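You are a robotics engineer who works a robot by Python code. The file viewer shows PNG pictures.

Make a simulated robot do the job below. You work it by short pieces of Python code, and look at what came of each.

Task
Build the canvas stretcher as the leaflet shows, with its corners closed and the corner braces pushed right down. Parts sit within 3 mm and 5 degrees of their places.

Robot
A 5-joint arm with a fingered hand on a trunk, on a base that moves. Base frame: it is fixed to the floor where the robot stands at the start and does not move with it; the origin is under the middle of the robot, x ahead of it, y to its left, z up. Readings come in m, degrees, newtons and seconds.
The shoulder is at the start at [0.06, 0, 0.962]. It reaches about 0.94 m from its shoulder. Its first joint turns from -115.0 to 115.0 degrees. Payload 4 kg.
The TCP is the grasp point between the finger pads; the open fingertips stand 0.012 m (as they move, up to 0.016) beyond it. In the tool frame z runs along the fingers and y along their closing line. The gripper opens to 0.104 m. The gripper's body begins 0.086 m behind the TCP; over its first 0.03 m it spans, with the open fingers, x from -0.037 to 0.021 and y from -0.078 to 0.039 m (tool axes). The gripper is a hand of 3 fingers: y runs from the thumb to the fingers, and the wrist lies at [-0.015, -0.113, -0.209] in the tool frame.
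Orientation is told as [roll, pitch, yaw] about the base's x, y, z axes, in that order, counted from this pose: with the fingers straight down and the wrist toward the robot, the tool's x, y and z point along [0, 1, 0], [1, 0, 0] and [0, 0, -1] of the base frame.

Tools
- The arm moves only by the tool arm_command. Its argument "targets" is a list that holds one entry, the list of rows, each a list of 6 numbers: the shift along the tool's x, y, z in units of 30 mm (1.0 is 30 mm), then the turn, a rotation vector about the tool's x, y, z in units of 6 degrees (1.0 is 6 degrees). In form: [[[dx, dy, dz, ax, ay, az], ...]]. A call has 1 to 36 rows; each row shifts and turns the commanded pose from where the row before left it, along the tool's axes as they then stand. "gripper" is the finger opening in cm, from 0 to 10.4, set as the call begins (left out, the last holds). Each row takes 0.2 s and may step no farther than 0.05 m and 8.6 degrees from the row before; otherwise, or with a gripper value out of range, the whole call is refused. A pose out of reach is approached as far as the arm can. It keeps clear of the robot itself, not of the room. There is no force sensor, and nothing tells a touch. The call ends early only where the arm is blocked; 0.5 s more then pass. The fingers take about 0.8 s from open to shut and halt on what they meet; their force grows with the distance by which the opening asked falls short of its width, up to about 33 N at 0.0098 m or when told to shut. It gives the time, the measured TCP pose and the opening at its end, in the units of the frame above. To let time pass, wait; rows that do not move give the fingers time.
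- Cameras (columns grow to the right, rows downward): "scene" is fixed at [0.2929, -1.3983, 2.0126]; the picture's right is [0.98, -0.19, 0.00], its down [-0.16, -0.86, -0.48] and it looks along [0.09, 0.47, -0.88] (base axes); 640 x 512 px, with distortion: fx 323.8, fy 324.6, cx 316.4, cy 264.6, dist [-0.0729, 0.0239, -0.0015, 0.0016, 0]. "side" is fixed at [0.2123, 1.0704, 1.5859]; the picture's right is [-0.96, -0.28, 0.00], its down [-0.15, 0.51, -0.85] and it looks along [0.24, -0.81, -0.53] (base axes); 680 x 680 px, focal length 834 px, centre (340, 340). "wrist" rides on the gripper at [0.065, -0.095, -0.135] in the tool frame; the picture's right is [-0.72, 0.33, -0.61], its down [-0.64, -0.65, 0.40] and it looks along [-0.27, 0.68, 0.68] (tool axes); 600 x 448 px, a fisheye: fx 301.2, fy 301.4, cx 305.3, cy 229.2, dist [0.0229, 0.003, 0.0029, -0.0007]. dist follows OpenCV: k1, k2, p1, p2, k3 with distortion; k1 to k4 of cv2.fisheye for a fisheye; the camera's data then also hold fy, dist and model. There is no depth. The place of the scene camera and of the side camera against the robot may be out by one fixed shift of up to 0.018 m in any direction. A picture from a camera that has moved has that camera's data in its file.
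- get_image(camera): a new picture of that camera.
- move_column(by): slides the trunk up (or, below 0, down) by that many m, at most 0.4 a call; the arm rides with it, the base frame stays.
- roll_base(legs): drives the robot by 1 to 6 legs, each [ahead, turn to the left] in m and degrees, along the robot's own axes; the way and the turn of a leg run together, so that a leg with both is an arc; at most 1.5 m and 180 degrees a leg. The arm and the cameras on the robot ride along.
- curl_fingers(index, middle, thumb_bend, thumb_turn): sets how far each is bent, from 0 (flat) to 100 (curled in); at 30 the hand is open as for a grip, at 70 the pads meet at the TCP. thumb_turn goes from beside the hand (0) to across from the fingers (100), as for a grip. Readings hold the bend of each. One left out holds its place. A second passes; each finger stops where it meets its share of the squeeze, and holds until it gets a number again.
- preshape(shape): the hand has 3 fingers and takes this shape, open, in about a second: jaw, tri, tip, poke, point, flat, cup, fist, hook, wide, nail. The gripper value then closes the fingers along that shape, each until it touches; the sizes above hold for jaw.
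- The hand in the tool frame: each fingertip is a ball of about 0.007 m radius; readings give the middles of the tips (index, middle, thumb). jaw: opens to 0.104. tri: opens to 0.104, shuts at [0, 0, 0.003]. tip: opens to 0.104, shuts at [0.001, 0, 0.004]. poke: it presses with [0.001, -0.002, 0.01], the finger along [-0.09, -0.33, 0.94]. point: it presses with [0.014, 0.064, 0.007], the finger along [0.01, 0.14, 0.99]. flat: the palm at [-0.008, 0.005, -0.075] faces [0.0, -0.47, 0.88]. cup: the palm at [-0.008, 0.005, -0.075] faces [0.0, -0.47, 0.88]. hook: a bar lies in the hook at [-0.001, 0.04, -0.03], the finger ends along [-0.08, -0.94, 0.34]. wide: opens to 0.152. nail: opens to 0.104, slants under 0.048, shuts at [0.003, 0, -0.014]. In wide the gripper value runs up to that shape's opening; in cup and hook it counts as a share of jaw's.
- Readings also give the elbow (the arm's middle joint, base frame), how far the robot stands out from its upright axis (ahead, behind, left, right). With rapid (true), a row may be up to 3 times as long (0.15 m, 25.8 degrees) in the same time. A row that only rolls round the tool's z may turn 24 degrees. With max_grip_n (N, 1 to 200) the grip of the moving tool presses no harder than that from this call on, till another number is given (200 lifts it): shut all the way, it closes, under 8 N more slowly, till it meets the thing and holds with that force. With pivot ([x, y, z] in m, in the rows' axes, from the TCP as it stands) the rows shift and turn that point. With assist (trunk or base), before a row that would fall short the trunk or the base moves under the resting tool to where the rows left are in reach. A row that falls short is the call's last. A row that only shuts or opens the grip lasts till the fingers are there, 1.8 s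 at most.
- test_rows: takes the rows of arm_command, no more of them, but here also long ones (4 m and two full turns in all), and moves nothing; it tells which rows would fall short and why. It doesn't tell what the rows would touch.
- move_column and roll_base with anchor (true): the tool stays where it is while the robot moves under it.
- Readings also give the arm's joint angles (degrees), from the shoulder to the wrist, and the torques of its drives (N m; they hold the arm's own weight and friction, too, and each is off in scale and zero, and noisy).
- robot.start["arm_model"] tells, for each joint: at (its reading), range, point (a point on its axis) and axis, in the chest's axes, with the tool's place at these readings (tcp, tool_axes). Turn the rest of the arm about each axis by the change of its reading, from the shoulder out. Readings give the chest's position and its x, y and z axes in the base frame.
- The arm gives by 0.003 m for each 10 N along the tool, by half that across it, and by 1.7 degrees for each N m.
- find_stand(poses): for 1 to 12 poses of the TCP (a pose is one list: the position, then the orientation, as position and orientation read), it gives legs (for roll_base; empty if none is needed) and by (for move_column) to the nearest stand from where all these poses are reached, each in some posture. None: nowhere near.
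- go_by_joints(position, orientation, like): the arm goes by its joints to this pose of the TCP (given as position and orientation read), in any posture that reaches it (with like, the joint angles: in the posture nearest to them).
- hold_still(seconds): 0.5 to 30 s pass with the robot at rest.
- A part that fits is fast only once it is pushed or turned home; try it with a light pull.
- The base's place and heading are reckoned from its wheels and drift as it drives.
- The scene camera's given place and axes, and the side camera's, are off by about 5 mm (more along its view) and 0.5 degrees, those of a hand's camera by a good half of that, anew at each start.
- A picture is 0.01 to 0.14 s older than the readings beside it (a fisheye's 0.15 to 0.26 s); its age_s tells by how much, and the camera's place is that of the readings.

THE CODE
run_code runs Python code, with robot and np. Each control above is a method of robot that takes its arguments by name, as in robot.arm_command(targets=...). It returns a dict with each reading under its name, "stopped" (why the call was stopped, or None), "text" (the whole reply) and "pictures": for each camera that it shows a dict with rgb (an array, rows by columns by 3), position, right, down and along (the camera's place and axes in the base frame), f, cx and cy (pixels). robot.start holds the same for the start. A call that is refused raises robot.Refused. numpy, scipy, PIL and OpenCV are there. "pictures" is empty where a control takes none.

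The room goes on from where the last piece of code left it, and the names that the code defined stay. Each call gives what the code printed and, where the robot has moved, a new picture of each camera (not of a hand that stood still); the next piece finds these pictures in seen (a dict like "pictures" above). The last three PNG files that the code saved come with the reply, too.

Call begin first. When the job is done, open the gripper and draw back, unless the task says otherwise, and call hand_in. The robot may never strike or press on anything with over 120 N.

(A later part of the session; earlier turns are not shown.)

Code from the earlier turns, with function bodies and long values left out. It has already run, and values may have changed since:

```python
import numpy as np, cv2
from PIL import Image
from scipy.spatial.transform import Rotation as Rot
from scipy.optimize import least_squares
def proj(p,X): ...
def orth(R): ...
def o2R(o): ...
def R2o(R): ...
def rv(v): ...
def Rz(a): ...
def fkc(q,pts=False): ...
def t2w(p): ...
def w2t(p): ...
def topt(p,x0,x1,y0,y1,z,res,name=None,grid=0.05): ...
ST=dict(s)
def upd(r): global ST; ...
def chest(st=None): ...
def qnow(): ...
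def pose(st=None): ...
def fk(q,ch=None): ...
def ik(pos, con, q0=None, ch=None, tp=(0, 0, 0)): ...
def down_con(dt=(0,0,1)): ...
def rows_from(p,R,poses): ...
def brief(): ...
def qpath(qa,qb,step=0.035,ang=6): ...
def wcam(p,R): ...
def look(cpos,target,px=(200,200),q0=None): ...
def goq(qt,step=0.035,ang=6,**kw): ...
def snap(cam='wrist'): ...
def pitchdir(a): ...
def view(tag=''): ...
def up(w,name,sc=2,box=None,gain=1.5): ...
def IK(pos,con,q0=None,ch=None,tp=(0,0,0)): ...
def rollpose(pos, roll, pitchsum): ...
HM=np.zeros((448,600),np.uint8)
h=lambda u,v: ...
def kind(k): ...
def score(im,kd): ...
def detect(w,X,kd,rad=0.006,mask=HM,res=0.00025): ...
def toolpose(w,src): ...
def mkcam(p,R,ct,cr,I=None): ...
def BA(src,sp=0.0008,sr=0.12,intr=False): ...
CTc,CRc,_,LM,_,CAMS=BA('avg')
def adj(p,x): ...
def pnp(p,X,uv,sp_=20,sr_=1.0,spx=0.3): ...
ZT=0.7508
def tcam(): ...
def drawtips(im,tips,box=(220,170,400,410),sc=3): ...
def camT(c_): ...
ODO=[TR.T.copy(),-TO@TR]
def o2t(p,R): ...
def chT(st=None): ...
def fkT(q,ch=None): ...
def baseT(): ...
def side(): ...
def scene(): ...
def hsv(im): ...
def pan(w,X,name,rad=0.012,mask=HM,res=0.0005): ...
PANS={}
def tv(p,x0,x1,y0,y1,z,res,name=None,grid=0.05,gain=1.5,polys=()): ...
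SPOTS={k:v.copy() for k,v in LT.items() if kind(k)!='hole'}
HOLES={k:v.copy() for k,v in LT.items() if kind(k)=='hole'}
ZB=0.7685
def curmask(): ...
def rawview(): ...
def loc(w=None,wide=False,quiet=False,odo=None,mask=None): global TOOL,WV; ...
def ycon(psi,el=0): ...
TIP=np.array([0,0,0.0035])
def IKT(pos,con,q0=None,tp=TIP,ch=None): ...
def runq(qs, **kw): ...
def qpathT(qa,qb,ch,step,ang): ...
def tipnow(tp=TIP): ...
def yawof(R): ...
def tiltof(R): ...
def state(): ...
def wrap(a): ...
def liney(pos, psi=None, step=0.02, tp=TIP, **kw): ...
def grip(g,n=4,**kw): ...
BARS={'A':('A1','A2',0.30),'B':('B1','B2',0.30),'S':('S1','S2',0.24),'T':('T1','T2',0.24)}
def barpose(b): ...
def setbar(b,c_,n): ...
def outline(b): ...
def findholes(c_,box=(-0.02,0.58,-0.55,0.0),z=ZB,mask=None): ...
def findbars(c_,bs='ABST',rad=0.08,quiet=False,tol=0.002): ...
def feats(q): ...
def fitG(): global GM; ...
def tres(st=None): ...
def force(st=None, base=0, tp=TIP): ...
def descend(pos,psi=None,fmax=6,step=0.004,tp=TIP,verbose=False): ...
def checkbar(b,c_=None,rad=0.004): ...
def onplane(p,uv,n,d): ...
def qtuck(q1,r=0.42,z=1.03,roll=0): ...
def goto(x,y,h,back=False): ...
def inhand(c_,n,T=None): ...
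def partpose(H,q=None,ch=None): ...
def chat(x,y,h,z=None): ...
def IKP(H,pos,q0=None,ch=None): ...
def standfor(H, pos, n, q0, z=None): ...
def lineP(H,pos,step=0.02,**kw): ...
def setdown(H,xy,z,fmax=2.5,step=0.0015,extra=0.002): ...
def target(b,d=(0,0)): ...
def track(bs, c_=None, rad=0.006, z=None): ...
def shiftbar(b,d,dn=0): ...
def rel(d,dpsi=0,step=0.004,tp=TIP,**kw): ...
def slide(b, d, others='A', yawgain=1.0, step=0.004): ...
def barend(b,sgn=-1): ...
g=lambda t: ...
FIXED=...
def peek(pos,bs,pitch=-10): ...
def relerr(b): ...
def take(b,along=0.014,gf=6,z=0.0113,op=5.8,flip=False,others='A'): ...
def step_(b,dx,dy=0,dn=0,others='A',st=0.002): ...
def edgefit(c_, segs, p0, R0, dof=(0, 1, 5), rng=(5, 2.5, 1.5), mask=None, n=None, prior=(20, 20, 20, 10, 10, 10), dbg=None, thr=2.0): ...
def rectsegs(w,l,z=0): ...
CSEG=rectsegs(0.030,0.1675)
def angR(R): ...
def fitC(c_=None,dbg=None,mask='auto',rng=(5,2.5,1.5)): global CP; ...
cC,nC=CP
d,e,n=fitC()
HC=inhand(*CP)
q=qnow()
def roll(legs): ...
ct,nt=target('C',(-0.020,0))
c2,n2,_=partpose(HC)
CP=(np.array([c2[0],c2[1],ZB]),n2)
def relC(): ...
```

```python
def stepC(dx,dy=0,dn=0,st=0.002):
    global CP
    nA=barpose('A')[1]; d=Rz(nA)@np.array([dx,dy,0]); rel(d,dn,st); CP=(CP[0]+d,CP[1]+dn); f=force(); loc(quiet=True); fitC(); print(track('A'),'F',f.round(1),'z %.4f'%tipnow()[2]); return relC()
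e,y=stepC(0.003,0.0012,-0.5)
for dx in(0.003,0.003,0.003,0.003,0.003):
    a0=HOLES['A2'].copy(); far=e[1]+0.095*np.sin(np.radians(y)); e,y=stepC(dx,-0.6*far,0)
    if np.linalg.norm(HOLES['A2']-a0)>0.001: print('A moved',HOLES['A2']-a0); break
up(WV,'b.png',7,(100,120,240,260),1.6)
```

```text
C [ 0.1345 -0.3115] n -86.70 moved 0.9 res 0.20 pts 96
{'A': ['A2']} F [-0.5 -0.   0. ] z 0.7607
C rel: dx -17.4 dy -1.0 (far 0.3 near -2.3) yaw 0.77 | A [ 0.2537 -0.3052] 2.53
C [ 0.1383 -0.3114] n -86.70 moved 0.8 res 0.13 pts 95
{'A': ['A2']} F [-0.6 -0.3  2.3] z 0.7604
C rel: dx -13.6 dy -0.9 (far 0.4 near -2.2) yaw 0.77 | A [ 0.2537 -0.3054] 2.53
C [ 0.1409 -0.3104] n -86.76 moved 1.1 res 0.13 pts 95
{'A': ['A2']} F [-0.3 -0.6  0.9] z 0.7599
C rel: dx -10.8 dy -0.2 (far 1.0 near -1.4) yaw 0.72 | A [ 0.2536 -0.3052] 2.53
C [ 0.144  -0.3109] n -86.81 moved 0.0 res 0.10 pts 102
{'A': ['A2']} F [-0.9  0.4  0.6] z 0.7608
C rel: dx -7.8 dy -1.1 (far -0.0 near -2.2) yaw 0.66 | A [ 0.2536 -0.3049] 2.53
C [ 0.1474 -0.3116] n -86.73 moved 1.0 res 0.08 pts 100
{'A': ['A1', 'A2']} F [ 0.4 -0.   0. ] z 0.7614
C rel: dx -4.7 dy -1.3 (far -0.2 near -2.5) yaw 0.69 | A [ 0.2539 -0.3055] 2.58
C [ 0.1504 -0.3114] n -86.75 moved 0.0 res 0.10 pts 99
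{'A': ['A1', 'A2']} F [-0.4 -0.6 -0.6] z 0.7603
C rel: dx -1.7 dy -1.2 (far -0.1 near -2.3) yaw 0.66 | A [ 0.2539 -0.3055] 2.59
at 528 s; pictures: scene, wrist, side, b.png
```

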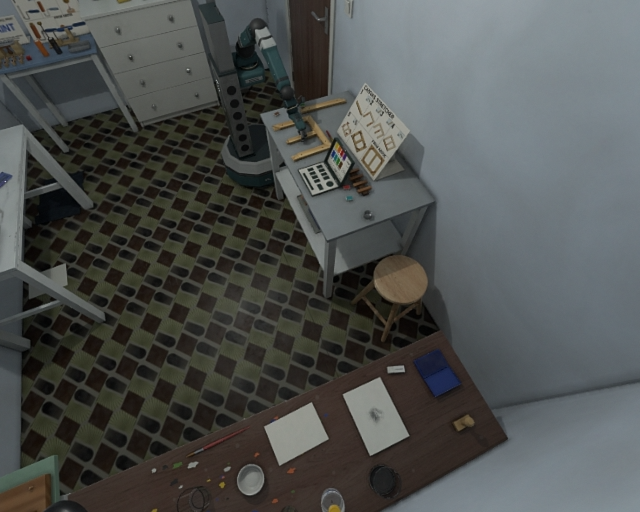

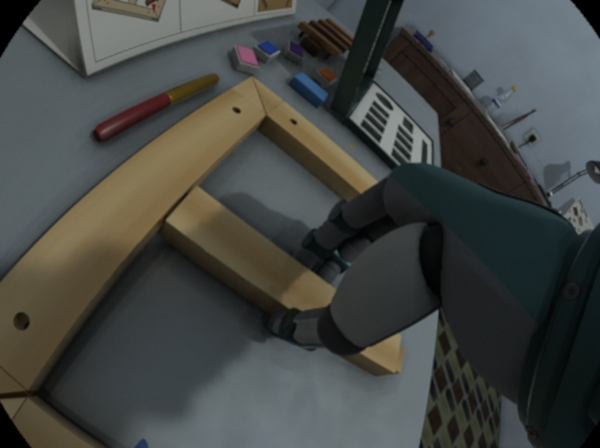

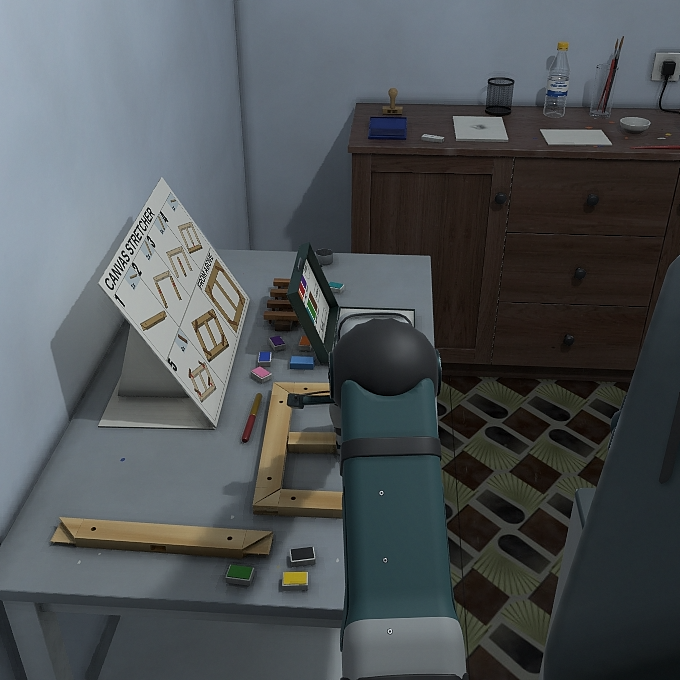

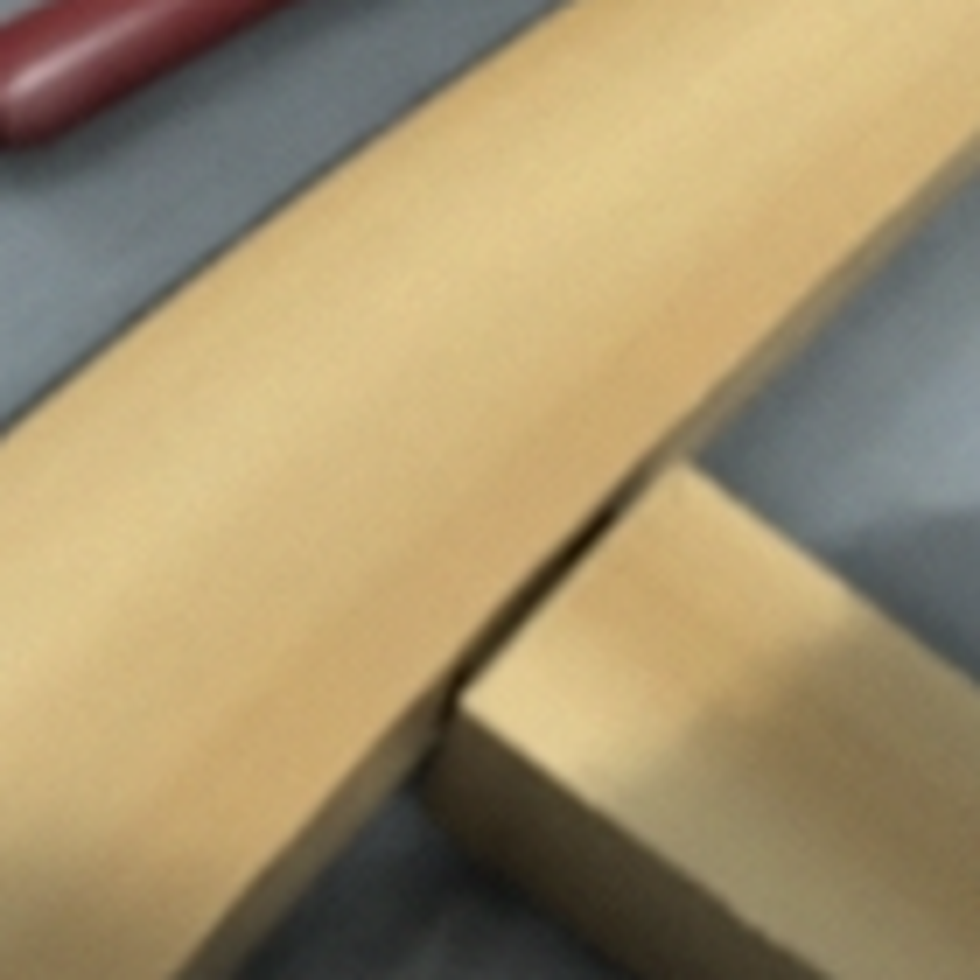

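```python
e,y=stepC(0.0014,0.001,-0.8)
if abs(y)>0.35: e,y=stepC(-e[0]*0.5,-e[1]*0.7,-y*1.2)
grip(5.0); rel([0,0,0.03],step=0.01); grip(10.4)
def survey(pos=(0.08,-0.26,0.88),pitch=-8,bs='AST',name='a.png'):
    runq([IKT(pos,down_con(pitchdir(pitch)))]); loc(); print(track(bs,rad=0.008)); fitC()
    for b in bs[1:]: relerr(b)
    relC()
    if name: tv(WV,-0.02,0.32,-0.50,-0.12,ZB,0.0004,name,polys=[outline(b) for b in bs]+[[CP[0]+Rz(CP[1])@np.array(a) for a,_ in CSEG]],grid=0)
survey()
```

```text
C [ 0.1516 -0.3103] n -87.36 moved 0.2 res 0.07 pts 91
{'A': ['A1', 'A2']} F [-1.1 -0.   2.1] z 0.7602
C rel: dx -0.5 dy -0.2 (far -0.1 near -0.3) yaw 0.06 | A [ 0.2539 -0.3055] 2.58
loc n 5 res {} corr [-0.18 -0.04  0.61 -0.06  0.01  0.02 -0.18 -0.04 -0.  ] tool [ 0.0813 -0.2605  0.8837] [  0.1    8.   -88.91]
{'A': ['A1', 'A2'], 'S': ['S1', 'S2'], 'T': ['T1', 'T2']}
C [ 0.1523 -0.3107] n -87.40 moved 0.8 res 0.07 pts 183
S rel: dx 0.0 dy 5.0 (far 0.8 near 9.1) yaw -2.33 | A [ 0.2537 -0.3061] 2.53
T rel: dx 0.4 dy -0.6 (far -0.2 near -1.1) yaw 0.25 | A [ 0.2537 -0.3061] 2.53
C rel: dx 0.5 dy -0.2 (far -0.1 near -0.3) yaw 0.07 | A [ 0.2537 -0.3061] 2.53
at 539 s; pictures: scene, wrist, side, a.png
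```

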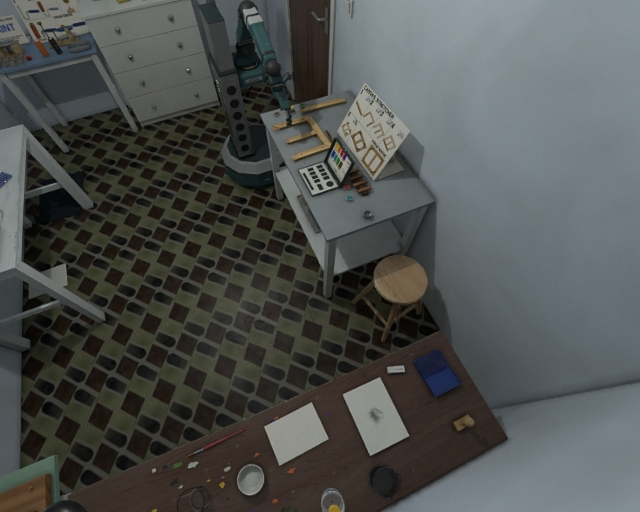

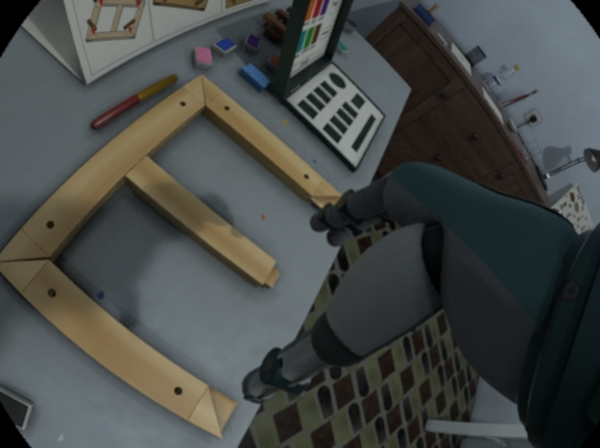

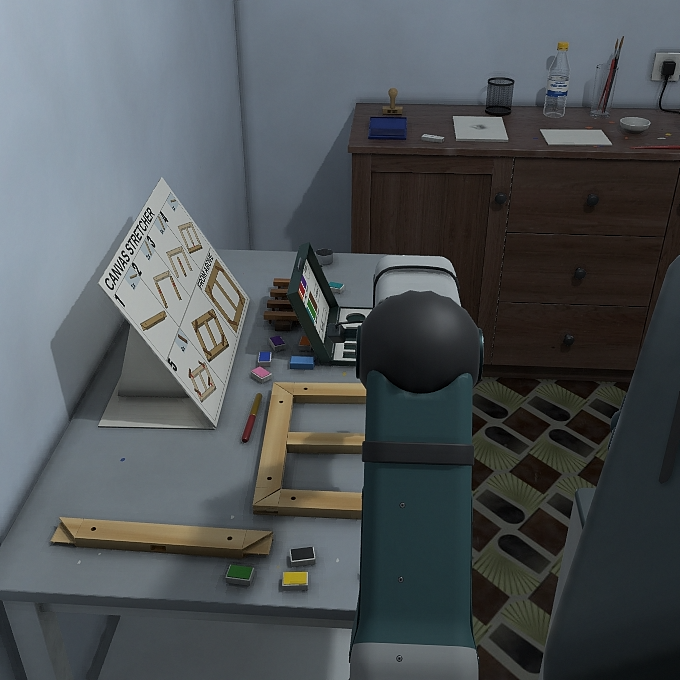

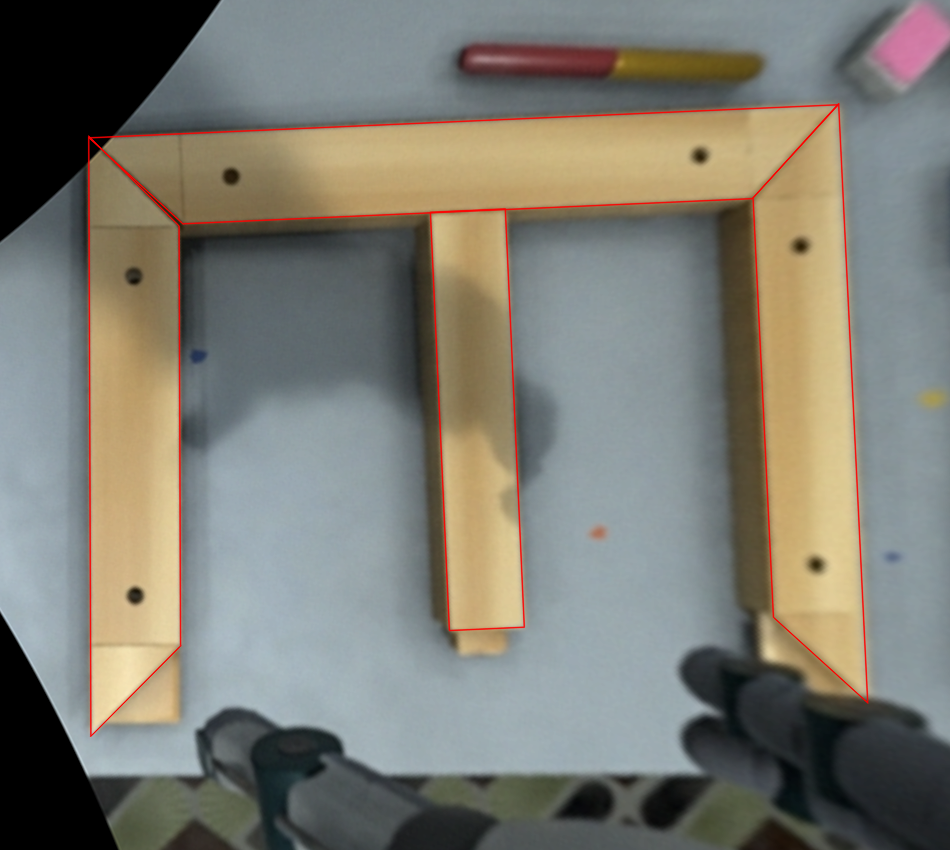

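```python
def tips_t():
    p,R=TOOL; return np.array(ST['fingertips'])@R.T+p
grip(7.0); THO=np.array([0,-0.0430,0.003])
cS,nS=barpose('S'); e,ax=barend('S'); out=Rz(nS)[:,0]; pt=cS-ax*0.028+out*(0.018+0.0075+0.005)
liney([pt[0],pt[1],ZT+0.05],nS-180,tp=THO); liney([pt[0],pt[1],ZT+0.034],nS-180,tp=THO); loc(); assert checkbar('S')
print(descend([pt[0],pt[1],ZT+0.0112],nS-180,tp=THO)); loc(); print(track('SA')); e,y=relerr('S')
for i in range(8):
    near=e[1]-0.102*np.sin(np.radians(y))
    if near<0.0028: break
    rel(-out*min(0.0025,max(0.001,(near-0.002)*0.45)),0,0.002); loc(quiet=True); print(track('SA')); e,y=relerr('S')
```

```text
loc n 4 res {} corr [-0.16 -0.56  0.5  -0.04  0.    0.12 -0.16 -0.56  0.01] tool [ 0.1189 -0.186   0.7893] [  3.53   0.08 -89.73]
check {'S1': array([0.1, 0.3]), 'S2': None}
True
loc n 3 res {} corr [-0.05 -0.18  0.66 -0.04 -0.    0.02 -0.05 -0.18  0.  ] tool [ 0.1179 -0.1853  0.7654] [  3.6   -0.01 -90.02]
{'S': ['S1'], 'A': ['A1', 'A2']}
S rel: dx 0.2 dy 5.2 (far 1.0 near 9.5) yaw -2.37 | A [ 0.2538 -0.3057] 2.58
{'S': ['S1'], 'A': ['A1', 'A2']}
S rel: dx 0.1 dy 5.2 (far 1.0 near 9.4) yaw -2.37 | A [ 0.2538 -0.3057] 2.58
{'S': ['S1'], 'A': ['A1', 'A2']}
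S rel: dx 0.2 dy 5.3 (far 1.0 near 9.6) yaw -2.42 | A [ 0.2539 -0.3058] 2.62
{'S': ['S1'], 'A': ['A1', 'A2']}
S rel: dx 0.0 dy 4.6 (far 0.3 near 8.9) yaw -2.43 | A [ 0.254  -0.3057] 2.64
{'S': ['S1'], 'A': ['A1', 'A2']}
S rel: dx 0.1 dy 3.6 (far -0.7 near 7.8) yaw -2.39 | A [ 0.2539 -0.3058] 2.59
{'S': ['S1'], 'A': ['A1', 'A2']}
S rel: dx -0.0 dy 2.2 (far -2.0 near 6.5) yaw -2.38 | A [ 0.2538 -0.3055] 2.59
{'S': ['S1'], 'A': ['A1', 'A2']}
S rel: dx -0.1 dy 1.9 (far -2.3 near 6.1) yaw -2.36 | A [ 0.2541 -0.3057] 2.57
{'S': ['S1'], 'A': ['A1', 'A2']}
S rel: dx -0.3 dy 1.5 (far -2.8 near 5.8) yaw -2.40 | A [ 0.2541 -0.3057] 2.6
{'S': ['S1'], 'A': ['A1', 'A2']}
S rel: dx -0.7 dy 1.0 (far -3.1 near 5.2) yaw -2.33 | A [ 0.254  -0.3058] 2.53
at 557 s; pictures: scene, wrist, side
```

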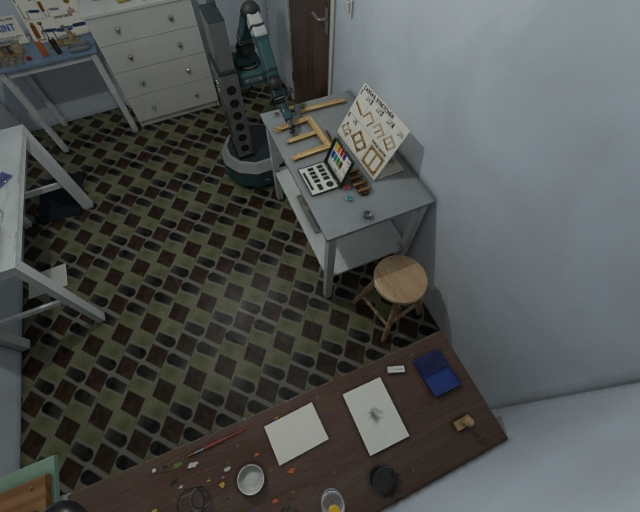

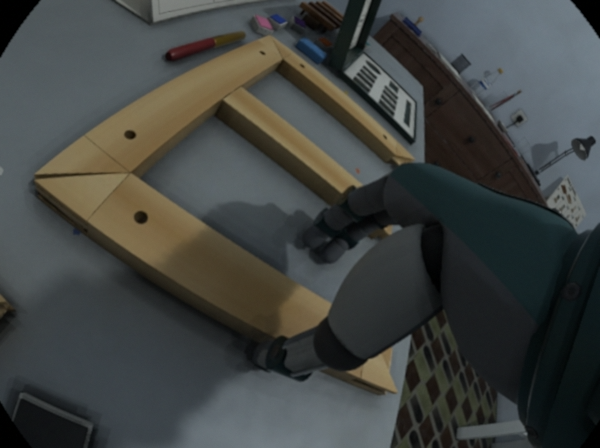

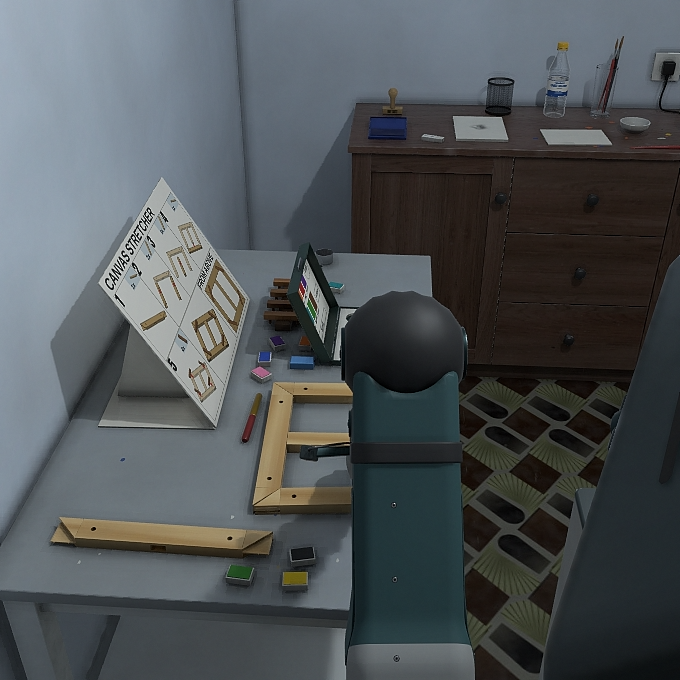

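```python
rel(out*0.004); rel([0,0,0.03],step=0.01); grip(10.4)
runq([IKT((0.08,-0.26,0.88),down_con(pitchdir(-8)))]); loc(); findbars(WV,'AST'); relerr('S'); relerr('T')
def barsegs(b):
    L=BARS[b][2]/2; return [((0.018,L,0),(0.018,-L,0)),((-0.018,L-0.038,0),(-0.018,0.02,0)),((-0.018,-0.02,0),(-0.018,-L+0.038,0))]
def fitbar(b,c_=None,quiet=True,rng=(4,2,1.5)):
    # holes first, then the long edges give the turn if only one hole is seen
    c_=c_ or WV; t=track(b,c_,rad=0.007)[b]
    if len(t)==2: return t
    c2,n=barpose(b); mk=curmask() if c_.get('model')=='fisheye' else None
    if len(t)==1:
        hp=HOLES[t[0]].copy(); o=Rz(n).T@(c2-hp); sg=[(np.array(a)+o,np.array(b_)+o) for a,b_ in barsegs(b)]
        p,R,e,k=edgefit(c_,sg,hp,Rz(n),dof=(5,),mask=mk,rng=rng)
        if k>40: setbar(b,hp+R@o,angR(R)); return t+['edges %d %.2f'%(k,e)]
    return t
def joint(views,bs='AST'):
    # joint fit: rigid bars, free cameras with priors
    ob=[]
    for vi,c_ in enumerate(views):
        mk=HM if c_.get('model')=='fisheye' else None
        for k,v in SPOTS.items():
            u=detect(c_,v,kind(k),rad=0.003,mask=mk)
            if u is not None: ob.append((vi,None,v,u,0.3))
        for k,v in PANS.items():
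            u=pan(c_,v,k,rad=0.004,mask=mk)
            if u is not None: ob.append((vi,None,v,u,0.5))
        for bi,b in enumerate(bs):
            c2,n=barpose(b)
            for k in BARS[b][:2]:
                u=detect(c_,HOLES[k],'hole',rad=0.005,mask=mk)
                if u is not None:
                    l=Rz(n).T@(HOLES[k]-c2); ob.append((vi,bi,np.array([0,np.sign(l[1])*(BARS[b][2]-0.112)/2,0]),u,0.12))
    P0=[barpose(b) for b in bs]; nb=len(bs)
    def f(x):
        C=[adj(c_,x[3*nb+6*i:3*nb+6*i+6]) for i,c_ in enumerate(views)]; r=[]
        for vi,bi,v,u,sg in ob:
            X=v if bi is None else P0[bi][0]+np.r_[x[3*bi:3*bi+2],0]*1e-3+Rz(P0[bi][1]+x[3*bi+2])@v
            r.append((proj(C[vi],X)[0]-u)/sg)
        return np.r_[np.concatenate(r),x[:3*nb]/10,(x[3*nb:].reshape(-1,6)/[1,1,1,.15,.15,.15]).ravel()]
    r=least_squares(f,np.zeros(3*nb+6*len(views)),loss='soft_l1'); x=r.x
    for bi,b in enumerate(bs): setbar(b,P0[bi][0]+np.r_[x[3*bi:3*bi+2],0]*1e-3,P0[bi][1]+x[3*bi+2])
    print('joint',len(ob),'obs; rms',np.sqrt(np.mean(r.fun[:2*len(ob)]**2)).round(2),'per bar',[sum(o[1]==i for o in ob) for i in range(nb)])
    return [adj(c_,x[3*nb+6*i:3*nb+6*i+6]) for i,c_ in enumerate(views)]
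V=[WV]; runq([IKT((0.02,-0.33,0.90),down_con(pitchdir(-12)))]); V.append(loc()); C=joint(V); relerr('S'); relerr('T'); fitC(C[1]); relC()
tv(C[1],-0.02,0.32,-0.50,-0.12,ZB,0.0004,'a.png',polys=[outline(b) for b in 'AST'],grid=0)
```

```text
loc n 5 res {'blue2': 2.2} corr [-0.2   0.36  0.68 -0.02  0.01  0.03 -0.2   0.36 -0.  ] tool [ 0.0815 -0.2619  0.8839] [  0.04   8.03 -88.86]
A c [ 0.254  -0.3057] n 2.53 moved 0.2 len 188.1
S c [ 0.1457 -0.1833] n 95.62 moved 11.9 len 127.9
T c [ 0.1581 -0.4429] n -87.12 moved 0.3 len 127.8
S rel: dx -0.8 dy -5.0 (far 0.5 near -10.5) yaw 3.09 | A [ 0.254  -0.3057] 2.53
T rel: dx 0.2 dy -0.9 (far -0.3 near -1.5) yaw 0.35 | A [ 0.254  -0.3057] 2.53
loc n 5 res {} corr [-0.16  0.03  0.42  0.   -0.    0.03 -0.16  0.03 -0.  ] tool [ 0.0174 -0.3282  0.9054] [ -0.11  12.11 -93.92]
joint 20 obs; rms 1.07 per bar [3, 3, 4]
S rel: dx -0.8 dy -4.9 (far 0.6 near -10.4) yaw 3.08 | A [ 0.2539 -0.3056] 2.57
T rel: dx 0.1 dy -1.0 (far -0.3 near -1.7) yaw 0.38 | A [ 0.2539 -0.3056] 2.57
C [ 0.152  -0.3103] n -87.24 moved 0.5 res 0.24 pts 181
C rel: dx 0.1 dy -0.2 (far 0.1 near -0.5) yaw 0.20 | A [ 0.2539 -0.3056] 2.57
at 568 s; pictures: scene, wrist, side, a.png
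```

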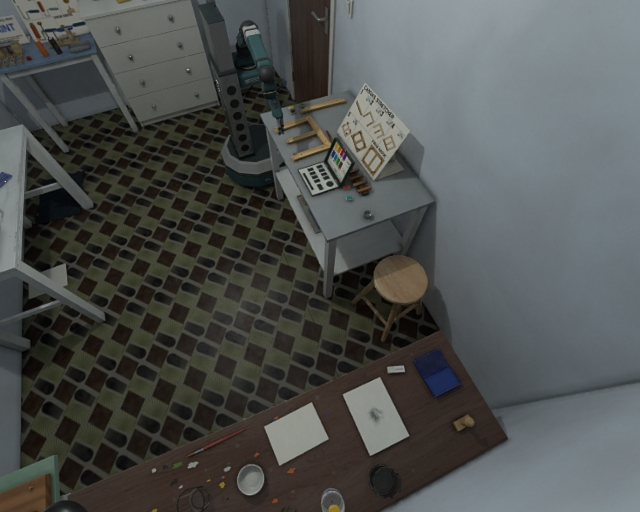

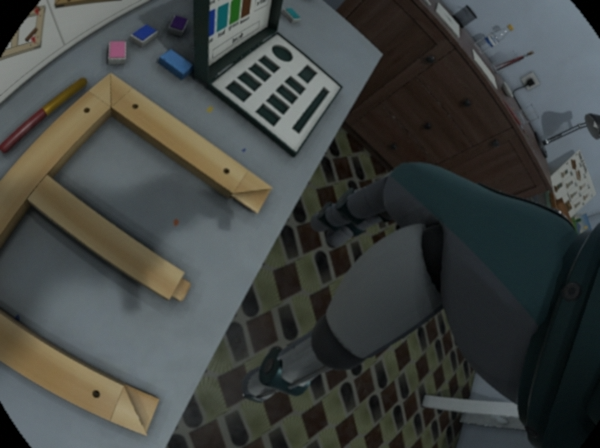

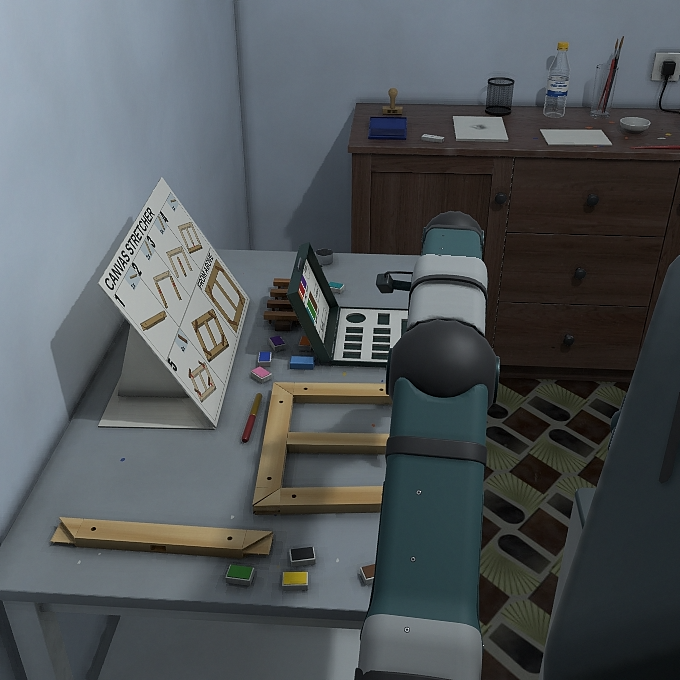

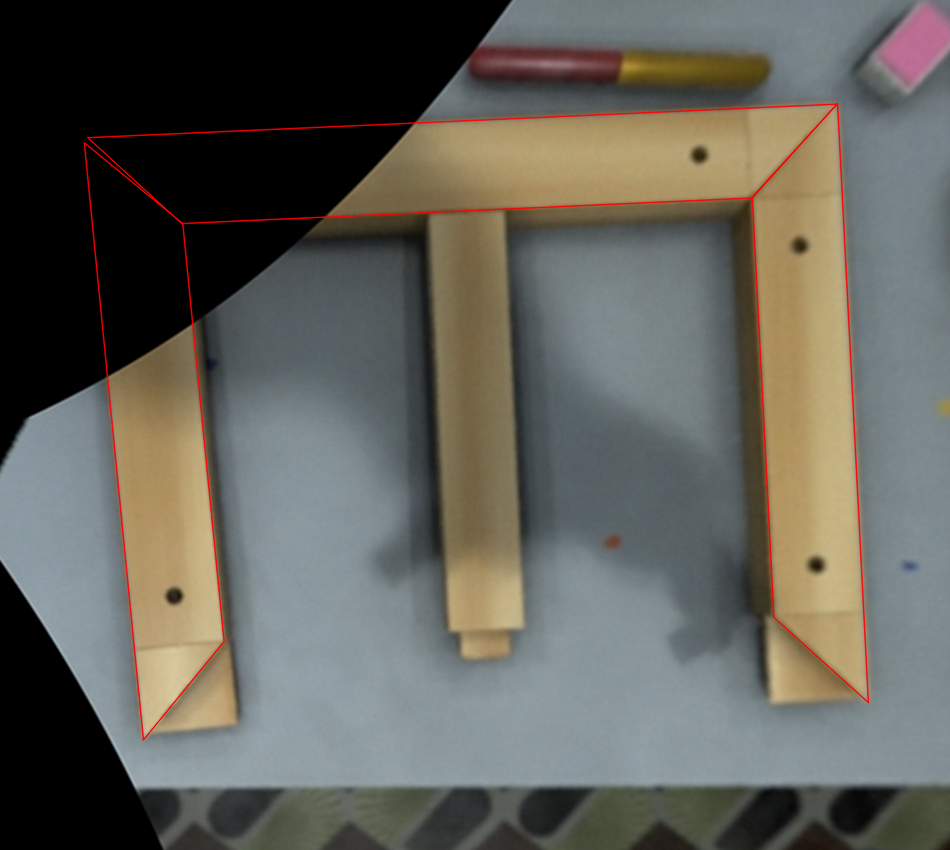

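```python
SPOTS.pop('blue2',None)
grip(6.5); FIO=np.array([-0.0025,0.0395,0.004])
cS,nS=barpose('S'); e,ax=barend('S'); out=Rz(nS)[:,0]; pt=cS-ax*0.05-out*(0.018+0.0065+0.004)
liney([pt[0],pt[1],ZT+0.06],-87.5,tp=FIO); liney([pt[0],pt[1],ZT+0.034],-87.5,tp=FIO); loc(); assert checkbar('S')
print(descend([pt[0],pt[1],ZT+0.0112],-87.5,tp=FIO)); loc(); print(fitbar('S'),track('A')); e,y=relerr('S')
for i in range(12):
    near=e[1]-0.102*np.sin(np.radians(y))
    if near>0.0012: break
    rel(out*min(0.0025,max(0.0007,(0.0018-near)*0.5)),0,0.002); loc(quiet=True); t=fitbar('S'); print(t,track('A')); e,y=relerr('S')
    if len(t)<2: break
```

```text
loc n 3 res {'pink': 0.7} corr [ 0.04 -0.03  0.13  0.   -0.    0.03  0.04 -0.03  0.01] tool [ 0.0981 -0.1754  0.7911] [  0.52  -0.18 -87.59]
check {'S1': array([ 0.2, -0.3]), 'S2': array([ 0.3, -0.1])}
True
loc n 4 res {} corr [ 0.02 -0.03  0.54 -0.01 -0.01  0.03  0.02 -0.03  0.01] tool [ 0.1004 -0.1778  0.7676] [  0.66   0.26 -87.4 ]
['S1', 'S2'] {'A': ['A1', 'A2']}
S rel: dx -0.5 dy -4.9 (far 0.4 near -10.2) yaw 2.98 | A [ 0.2541 -0.306 ] 2.65
['S1', 'S2'] {'A': ['A1', 'A2']}
S rel: dx -0.5 dy -4.9 (far 0.4 near -10.3) yaw 2.99 | A [ 0.2541 -0.306 ] 2.64
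['S1', 'S2'] {'A': ['A1', 'A2']}
S rel: dx -0.5 dy -4.9 (far 0.5 near -10.3) yaw 3.02 | A [ 0.2541 -0.3061] 2.62
['S1', 'S2'] {'A': ['A1', 'A2']}
S rel: dx -0.6 dy -3.5 (far 0.2 near -7.3) yaw 2.11 | A [ 0.2541 -0.306 ] 2.65
['S1', 'S2'] {'A': ['A1', 'A2']}
S rel: dx -0.6 dy -2.1 (far 0.1 near -4.4) yaw 1.27 | A [ 0.2541 -0.3061] 2.61
['S1', 'S2'] {'A': ['A1', 'A2']}
S rel: dx -0.9 dy 0.0 (far -0.0 near 0.1) yaw -0.04 | A [ 0.2543 -0.3062] 2.71
['S1', 'S2'] {'A': ['A1', 'A2']}
S rel: dx -0.9 dy 0.0 (far -0.0 near 0.0) yaw -0.01 | A [ 0.2543 -0.3061] 2.67
['S1', 'S2'] {'A': ['A1', 'A2']}
S rel: dx -1.0 dy 1.0 (far -0.1 near 2.1) yaw -0.61 | A [ 0.2542 -0.3063] 2.67
at 586 s; pictures: scene, wrist, side
```

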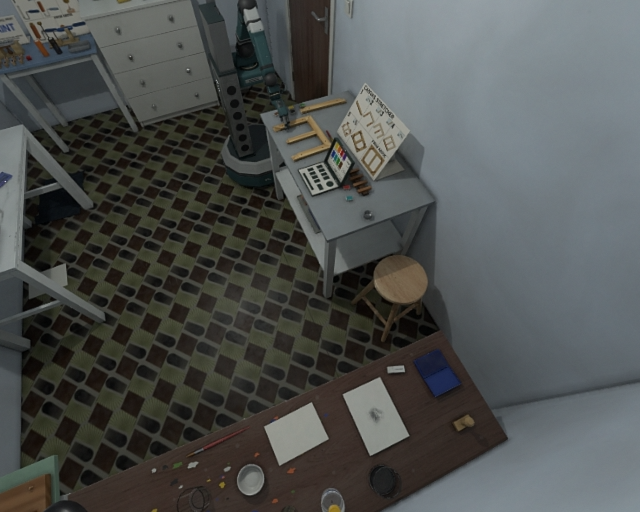

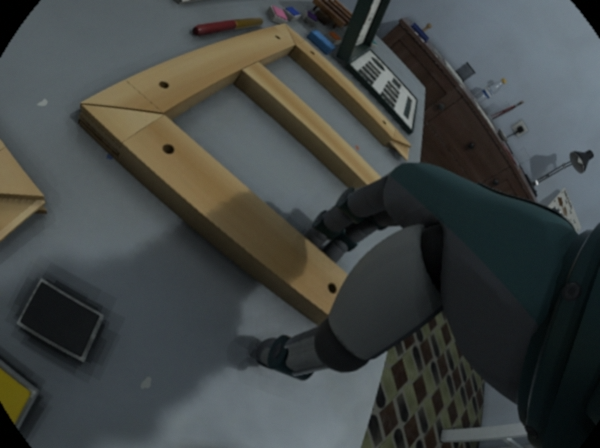

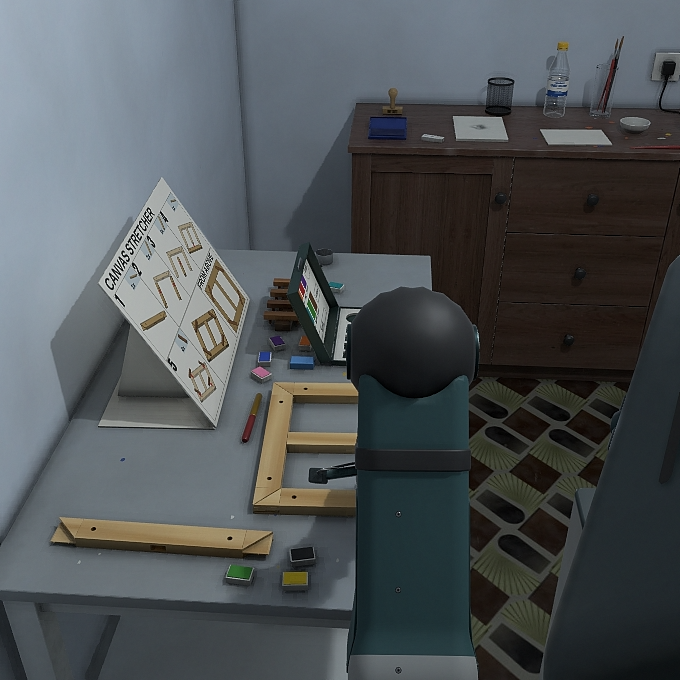

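```python
rel(-out*0.004); rel([0,0,0.03],step=0.01); grip(10.4); runq([IKT((0.08,-0.20,0.90),down_con(pitchdir(-8)))])
roll([(0.18-baseT()[0],0)])
runq([IKT([0.33,-0.13,0.88],down_con(pitchdir(-10)))]); loc(wide=True); print(baseT()); findbars(WV,'B')
cB,nB=barpose('B'); gp=cB+Rz(nB+90)@np.array([-0.028,0,0])
q1=rollpose(ODO[0].T@(np.array([0.33,-0.08,0.88])-ODO[1]),5,185); q2=q1.copy(); q2[4]=-165
q3=IKT([gp[0],gp[1],ZT+0.075],ycon(nB+180),[80,50,70,100,-165]); q4=IKT([gp[0],gp[1],ZT+0.01],ycon(nB+180),q3); print(q1,q3,q4,fkT(q2)[0])
runq([q1,q2,q3]); grip(5.8); liney([gp[0],gp[1],ZT+0.034],nB+180); loc(); state(); checkbar('B')
```

```text
base [0.179  0.361  0.2038] None
loc n 7 res {'pink': 0.6, 'teal': 2.7} corr [-0.    0.    0.29 -0.01  0.01  0.   -1.39  0.82  0.1 ] tool [ 0.3279 -0.1292  0.8837] [  0.11   9.92 -81.34]
[0.1772 0.3618 0.3047]
B c [ 0.3791 -0.0913] n -91.13 moved 0.5 len 188.2
[80.2676 25.2618 94.0429 65.6953  5.    ] [  72.1468   46.0944   73.5466   99.9557 -155.6458] [  72.1468   51.717    74.6908   93.1888 -155.6458] [ 0.2998 -0.1501  0.8744]
loc n 8 res {'white3': 1.6} corr [-0.49  0.08  0.51 -0.05  0.02 -0.02 -0.49  0.08 -0.02] tool [ 0.3522 -0.0897  0.7863] [15.33  0.07 88.76]
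t 606.6 tip [ 0.3511 -0.0899  0.7833] yaw 88.81 tilt 15.33 el -0.02 q [  72.1   49.5   74.8   95.3 -155.5] w 0.0575 tq [ -0.98 -28.19  -6.31   0.67  -0.07]
check {'B1': array([-0.1, -0.2]), 'B2': array([-0.3, -0.1])}
at 607 s; pictures: scene, wrist, side
```

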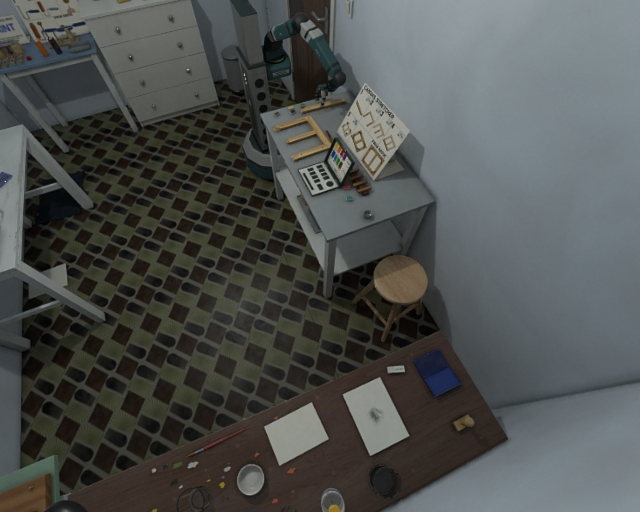

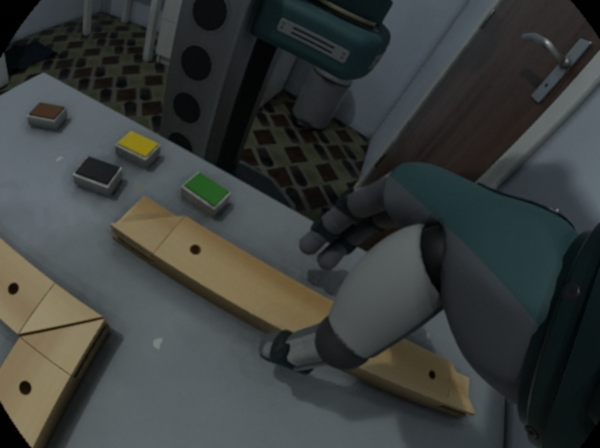

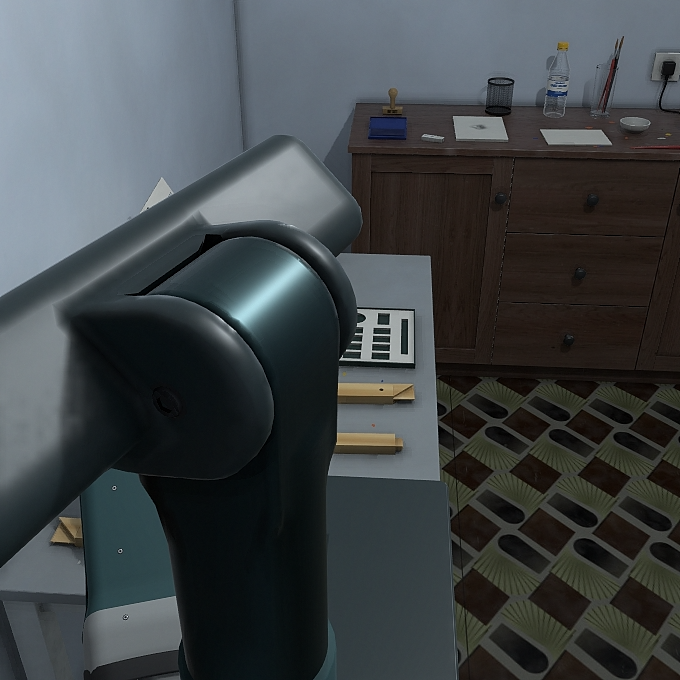

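```python
assert descend([gp[0],gp[1],ZT+0.012],nB+180); loc(); assert checkbar('B')
FIXED-={'B1','B2'}
grip(0,6,max_grip_n=18); loc(); state(); print(track('B'),ST['fingertips']); cB,nB=barpose('B'); HB=inhand(cB,nB); Wg=WV; print(HB)
lineP(HB,cB+[0,0,0.012],step=0.004); lineP(HB,cB+[0,0,0.06],step=0.01); lineP(HB,[0.37,-0.07,0.87]); loc(); state()
Image.fromarray(np.clip(np.hstack([Wg['rgb'],WV['rgb']])*1.5,0,255).astype(np.uint8)).save('a.png')
```

```text
loc n 8 res {} corr [-0.56  0.08  0.54 -0.02  0.03 -0.03 -0.56  0.08 -0.02] tool [ 0.3523 -0.0904  0.7672] [15.42  0.16 88.57]
check {'B1': array([-0.1, -0. ]), 'B2': array([-0., -0.])}
loc n 6 res {} corr [-0.6   0.09  0.51 -0.01  0.01 -0.02 -0.6   0.09 -0.02] tool [ 0.3522 -0.0904  0.767 ] [15.4   0.14 88.59]
t 613.1 tip [ 0.3513 -0.091   0.7639] yaw 88.65 tilt 15.42 el -0.16 q [  72.1   51.4   74.7   93.4 -155.3] w 0.0308 tq [ -1.11 -28.8   -6.24   0.68  -0.01]
{'B': ['B1', 'B2']} [[0.0052, 0.021, 0.0037], [-0.0115, 0.0211, 0.0036], [-0.0006, -0.0235, 0.0029]]
(array([-0.0257, -0.0004, -0.0087]), array([[-0.0029, -0.9641,  0.2655],
       [-1.    ,  0.0023, -0.0025],
       [ 0.0018, -0.2655, -0.9641]]))
loc n 4 res {} corr [-0.2  -0.05  0.08 -0.   -0.05  0.02 -0.2  -0.05 -0.  ] tool [ 0.3428 -0.069   0.8683] [15.28  0.07 88.46]
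t 617.1 tip [ 0.3412 -0.0697  0.8653] yaw 88.41 tilt 15.30 el -0.11 q [  72.5   39.2   78.9  101.4 -155.5] w 0.0299 tq [ -1.49 -26.36  -6.55   0.73  -0.06]
at 617 s; pictures: scene, wrist, side, a.png
```

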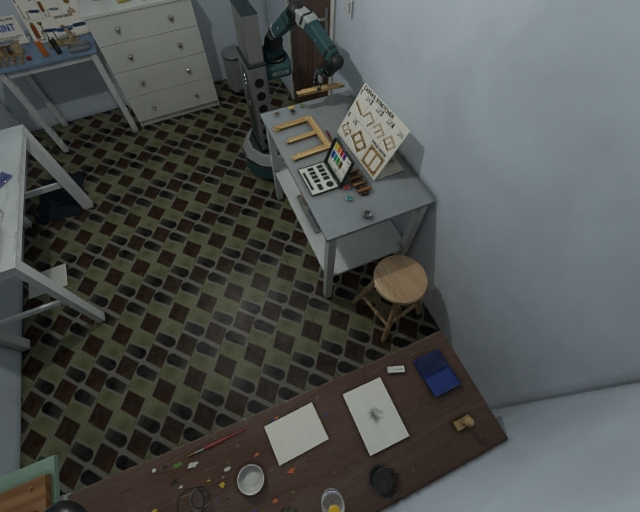

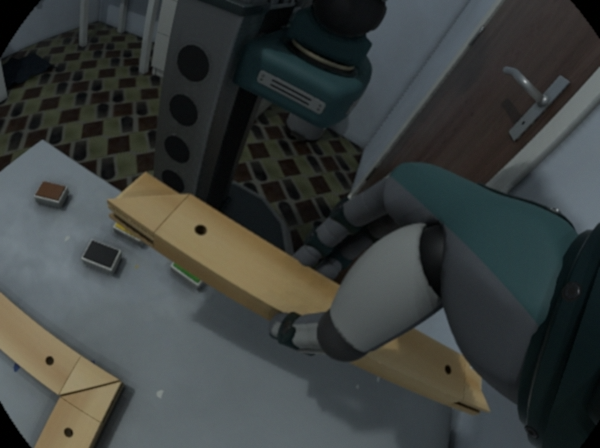

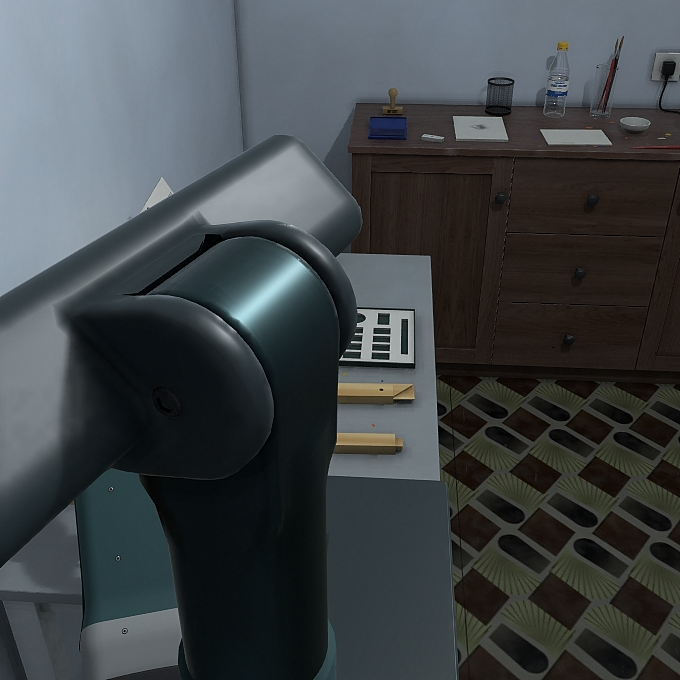

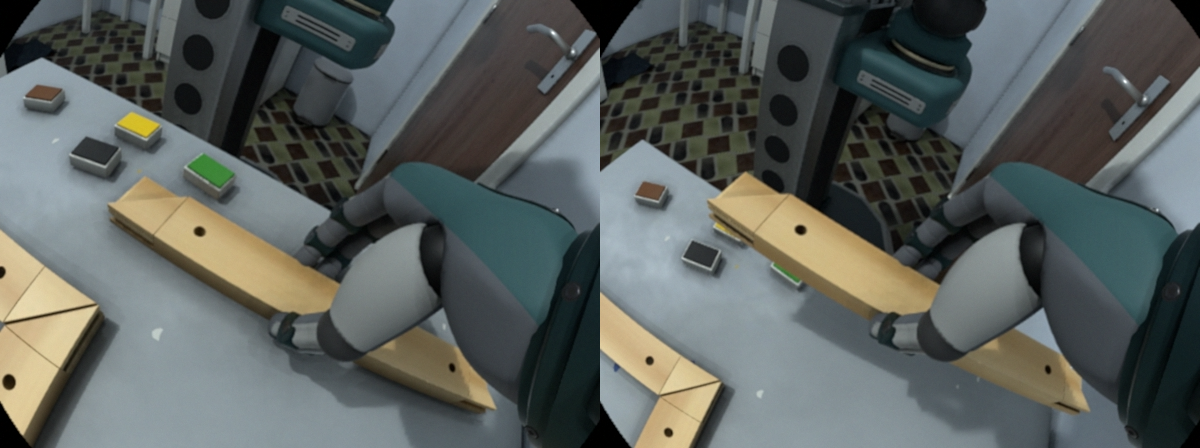

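```python
def refitH(H,b,w=None,dof=(0,1,2,3,5)):
    # update the in-hand pose of bar b from its two holes (tool frame picture)
    w=w or rawview(); c_=dict(tcam(),rgb=w['rgb']); L=(BARS[b][2]-0.112)/2; lp=np.array([[0,L,0],[0,-L,0]]); uv=[]
    for l in lp:
        # camera expressed in the part frame
        cp=mkcam(-H[1].T@H[0],H[1].T,CTc,CRc); cp['rgb']=w['rgb']; uv.append(detect(cp,l,'hole',rad=0.009,mask=None))
    ok=[i for i in range(2) if uv[i] is not None]
    def ps(x):
        Rr=rv(np.radians(x[3:])); return TIP+Rr@(H[0]-TIP)+x[:3]*1e-3,Rr@H[1]
    def f(x):
        p,R=ps(x); return np.r_[((proj(c_,lp[ok]@R.T+p)-np.array([uv[i] for i in ok]))/0.2).ravel(),x/[0.5,0.7,0.5,0.5,5,0.7]]
    r=least_squares(f,np.zeros(6)); print('inhand',ok,r.x.round(2)); return ps(r.x)
HB=refitH(HB,'B')
lineP(HB,[0.36,-0.06,0.93]); roll([(-0.40,0)])
q=qnow(); bp=baseT(); pos=np.array([bp[0]+0.12,-0.15,0.97])
q1=rollpose(ODO[0].T@(pos-ODO[1]),-155,185); q2=q1.copy(); q2[4]=24; q3=IKP(HB,pos,[85,20,100,20,24])
for q_ in(q1,q2,q3): print(q_,partpose(HB,q_))
runq([q1,q2,q3]); HB=refitH(HB,'B')
ct,nt=target('B',(-0.042,0))
def stand(H,ct,nt,hd,dist,q0):
    def f(x):
        ch=chat(x[5],x[6],hd); p,R=fk(x[:5],ch); return np.r_[(p+R@H[0]-ct)*10,Rot.from_matrix(R@H[1]@Rz(nt).T).as_rotvec(),np.linalg.norm(x[5:7]-ct[:2])-dist]
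    r=least_squares(f,np.r_[q0,-0.5,-0.4],x_scale=[50]*5+[1,1]); return r.x[5:7],r.x[:5],np.abs(r.fun).max()
print(ct,nt,stand(HB,ct,nt,0,0.58,[-20,30,110,0,24]))
```

```text
inhand [0, 1] [ 0.14 -0.22  0.02 -0.04  1.66  0.21]
base [-0.2203  0.3635  0.5047] None
[  80.6309   21.1141   84.3543   79.5316 -155.    ] (array([-0.0741, -0.1533,  0.9761]), np.float64(-103.76737678802903), np.float64(33.99811623167595))
[80.6309 21.1141 84.3543 79.5316 24.    ] (array([-0.0792, -0.0879,  0.9818]), np.float64(74.06315802931671), np.float64(44.00534948288871))
[ 84.0156   4.5066 112.7474  23.7389  22.1939] (array([-0.1003, -0.15  ,  0.97  ]), np.float64(78.83155842721663), np.float64(8.537736462515939e-07))
inhand [0, 1] [ 0.03 -0.23  0.24  0.08  1.68 -0.78]
[ 0.0084 -0.3177  0.7685] -177.33403687544512 (array([-0.5497, -0.4754]), array([-17.5425,  26.5571, 121.1809,  -6.17  ,  19.6426]), np.float64(6.523948048453576e-10))
at 632 s; pictures: scene, wrist, side
```

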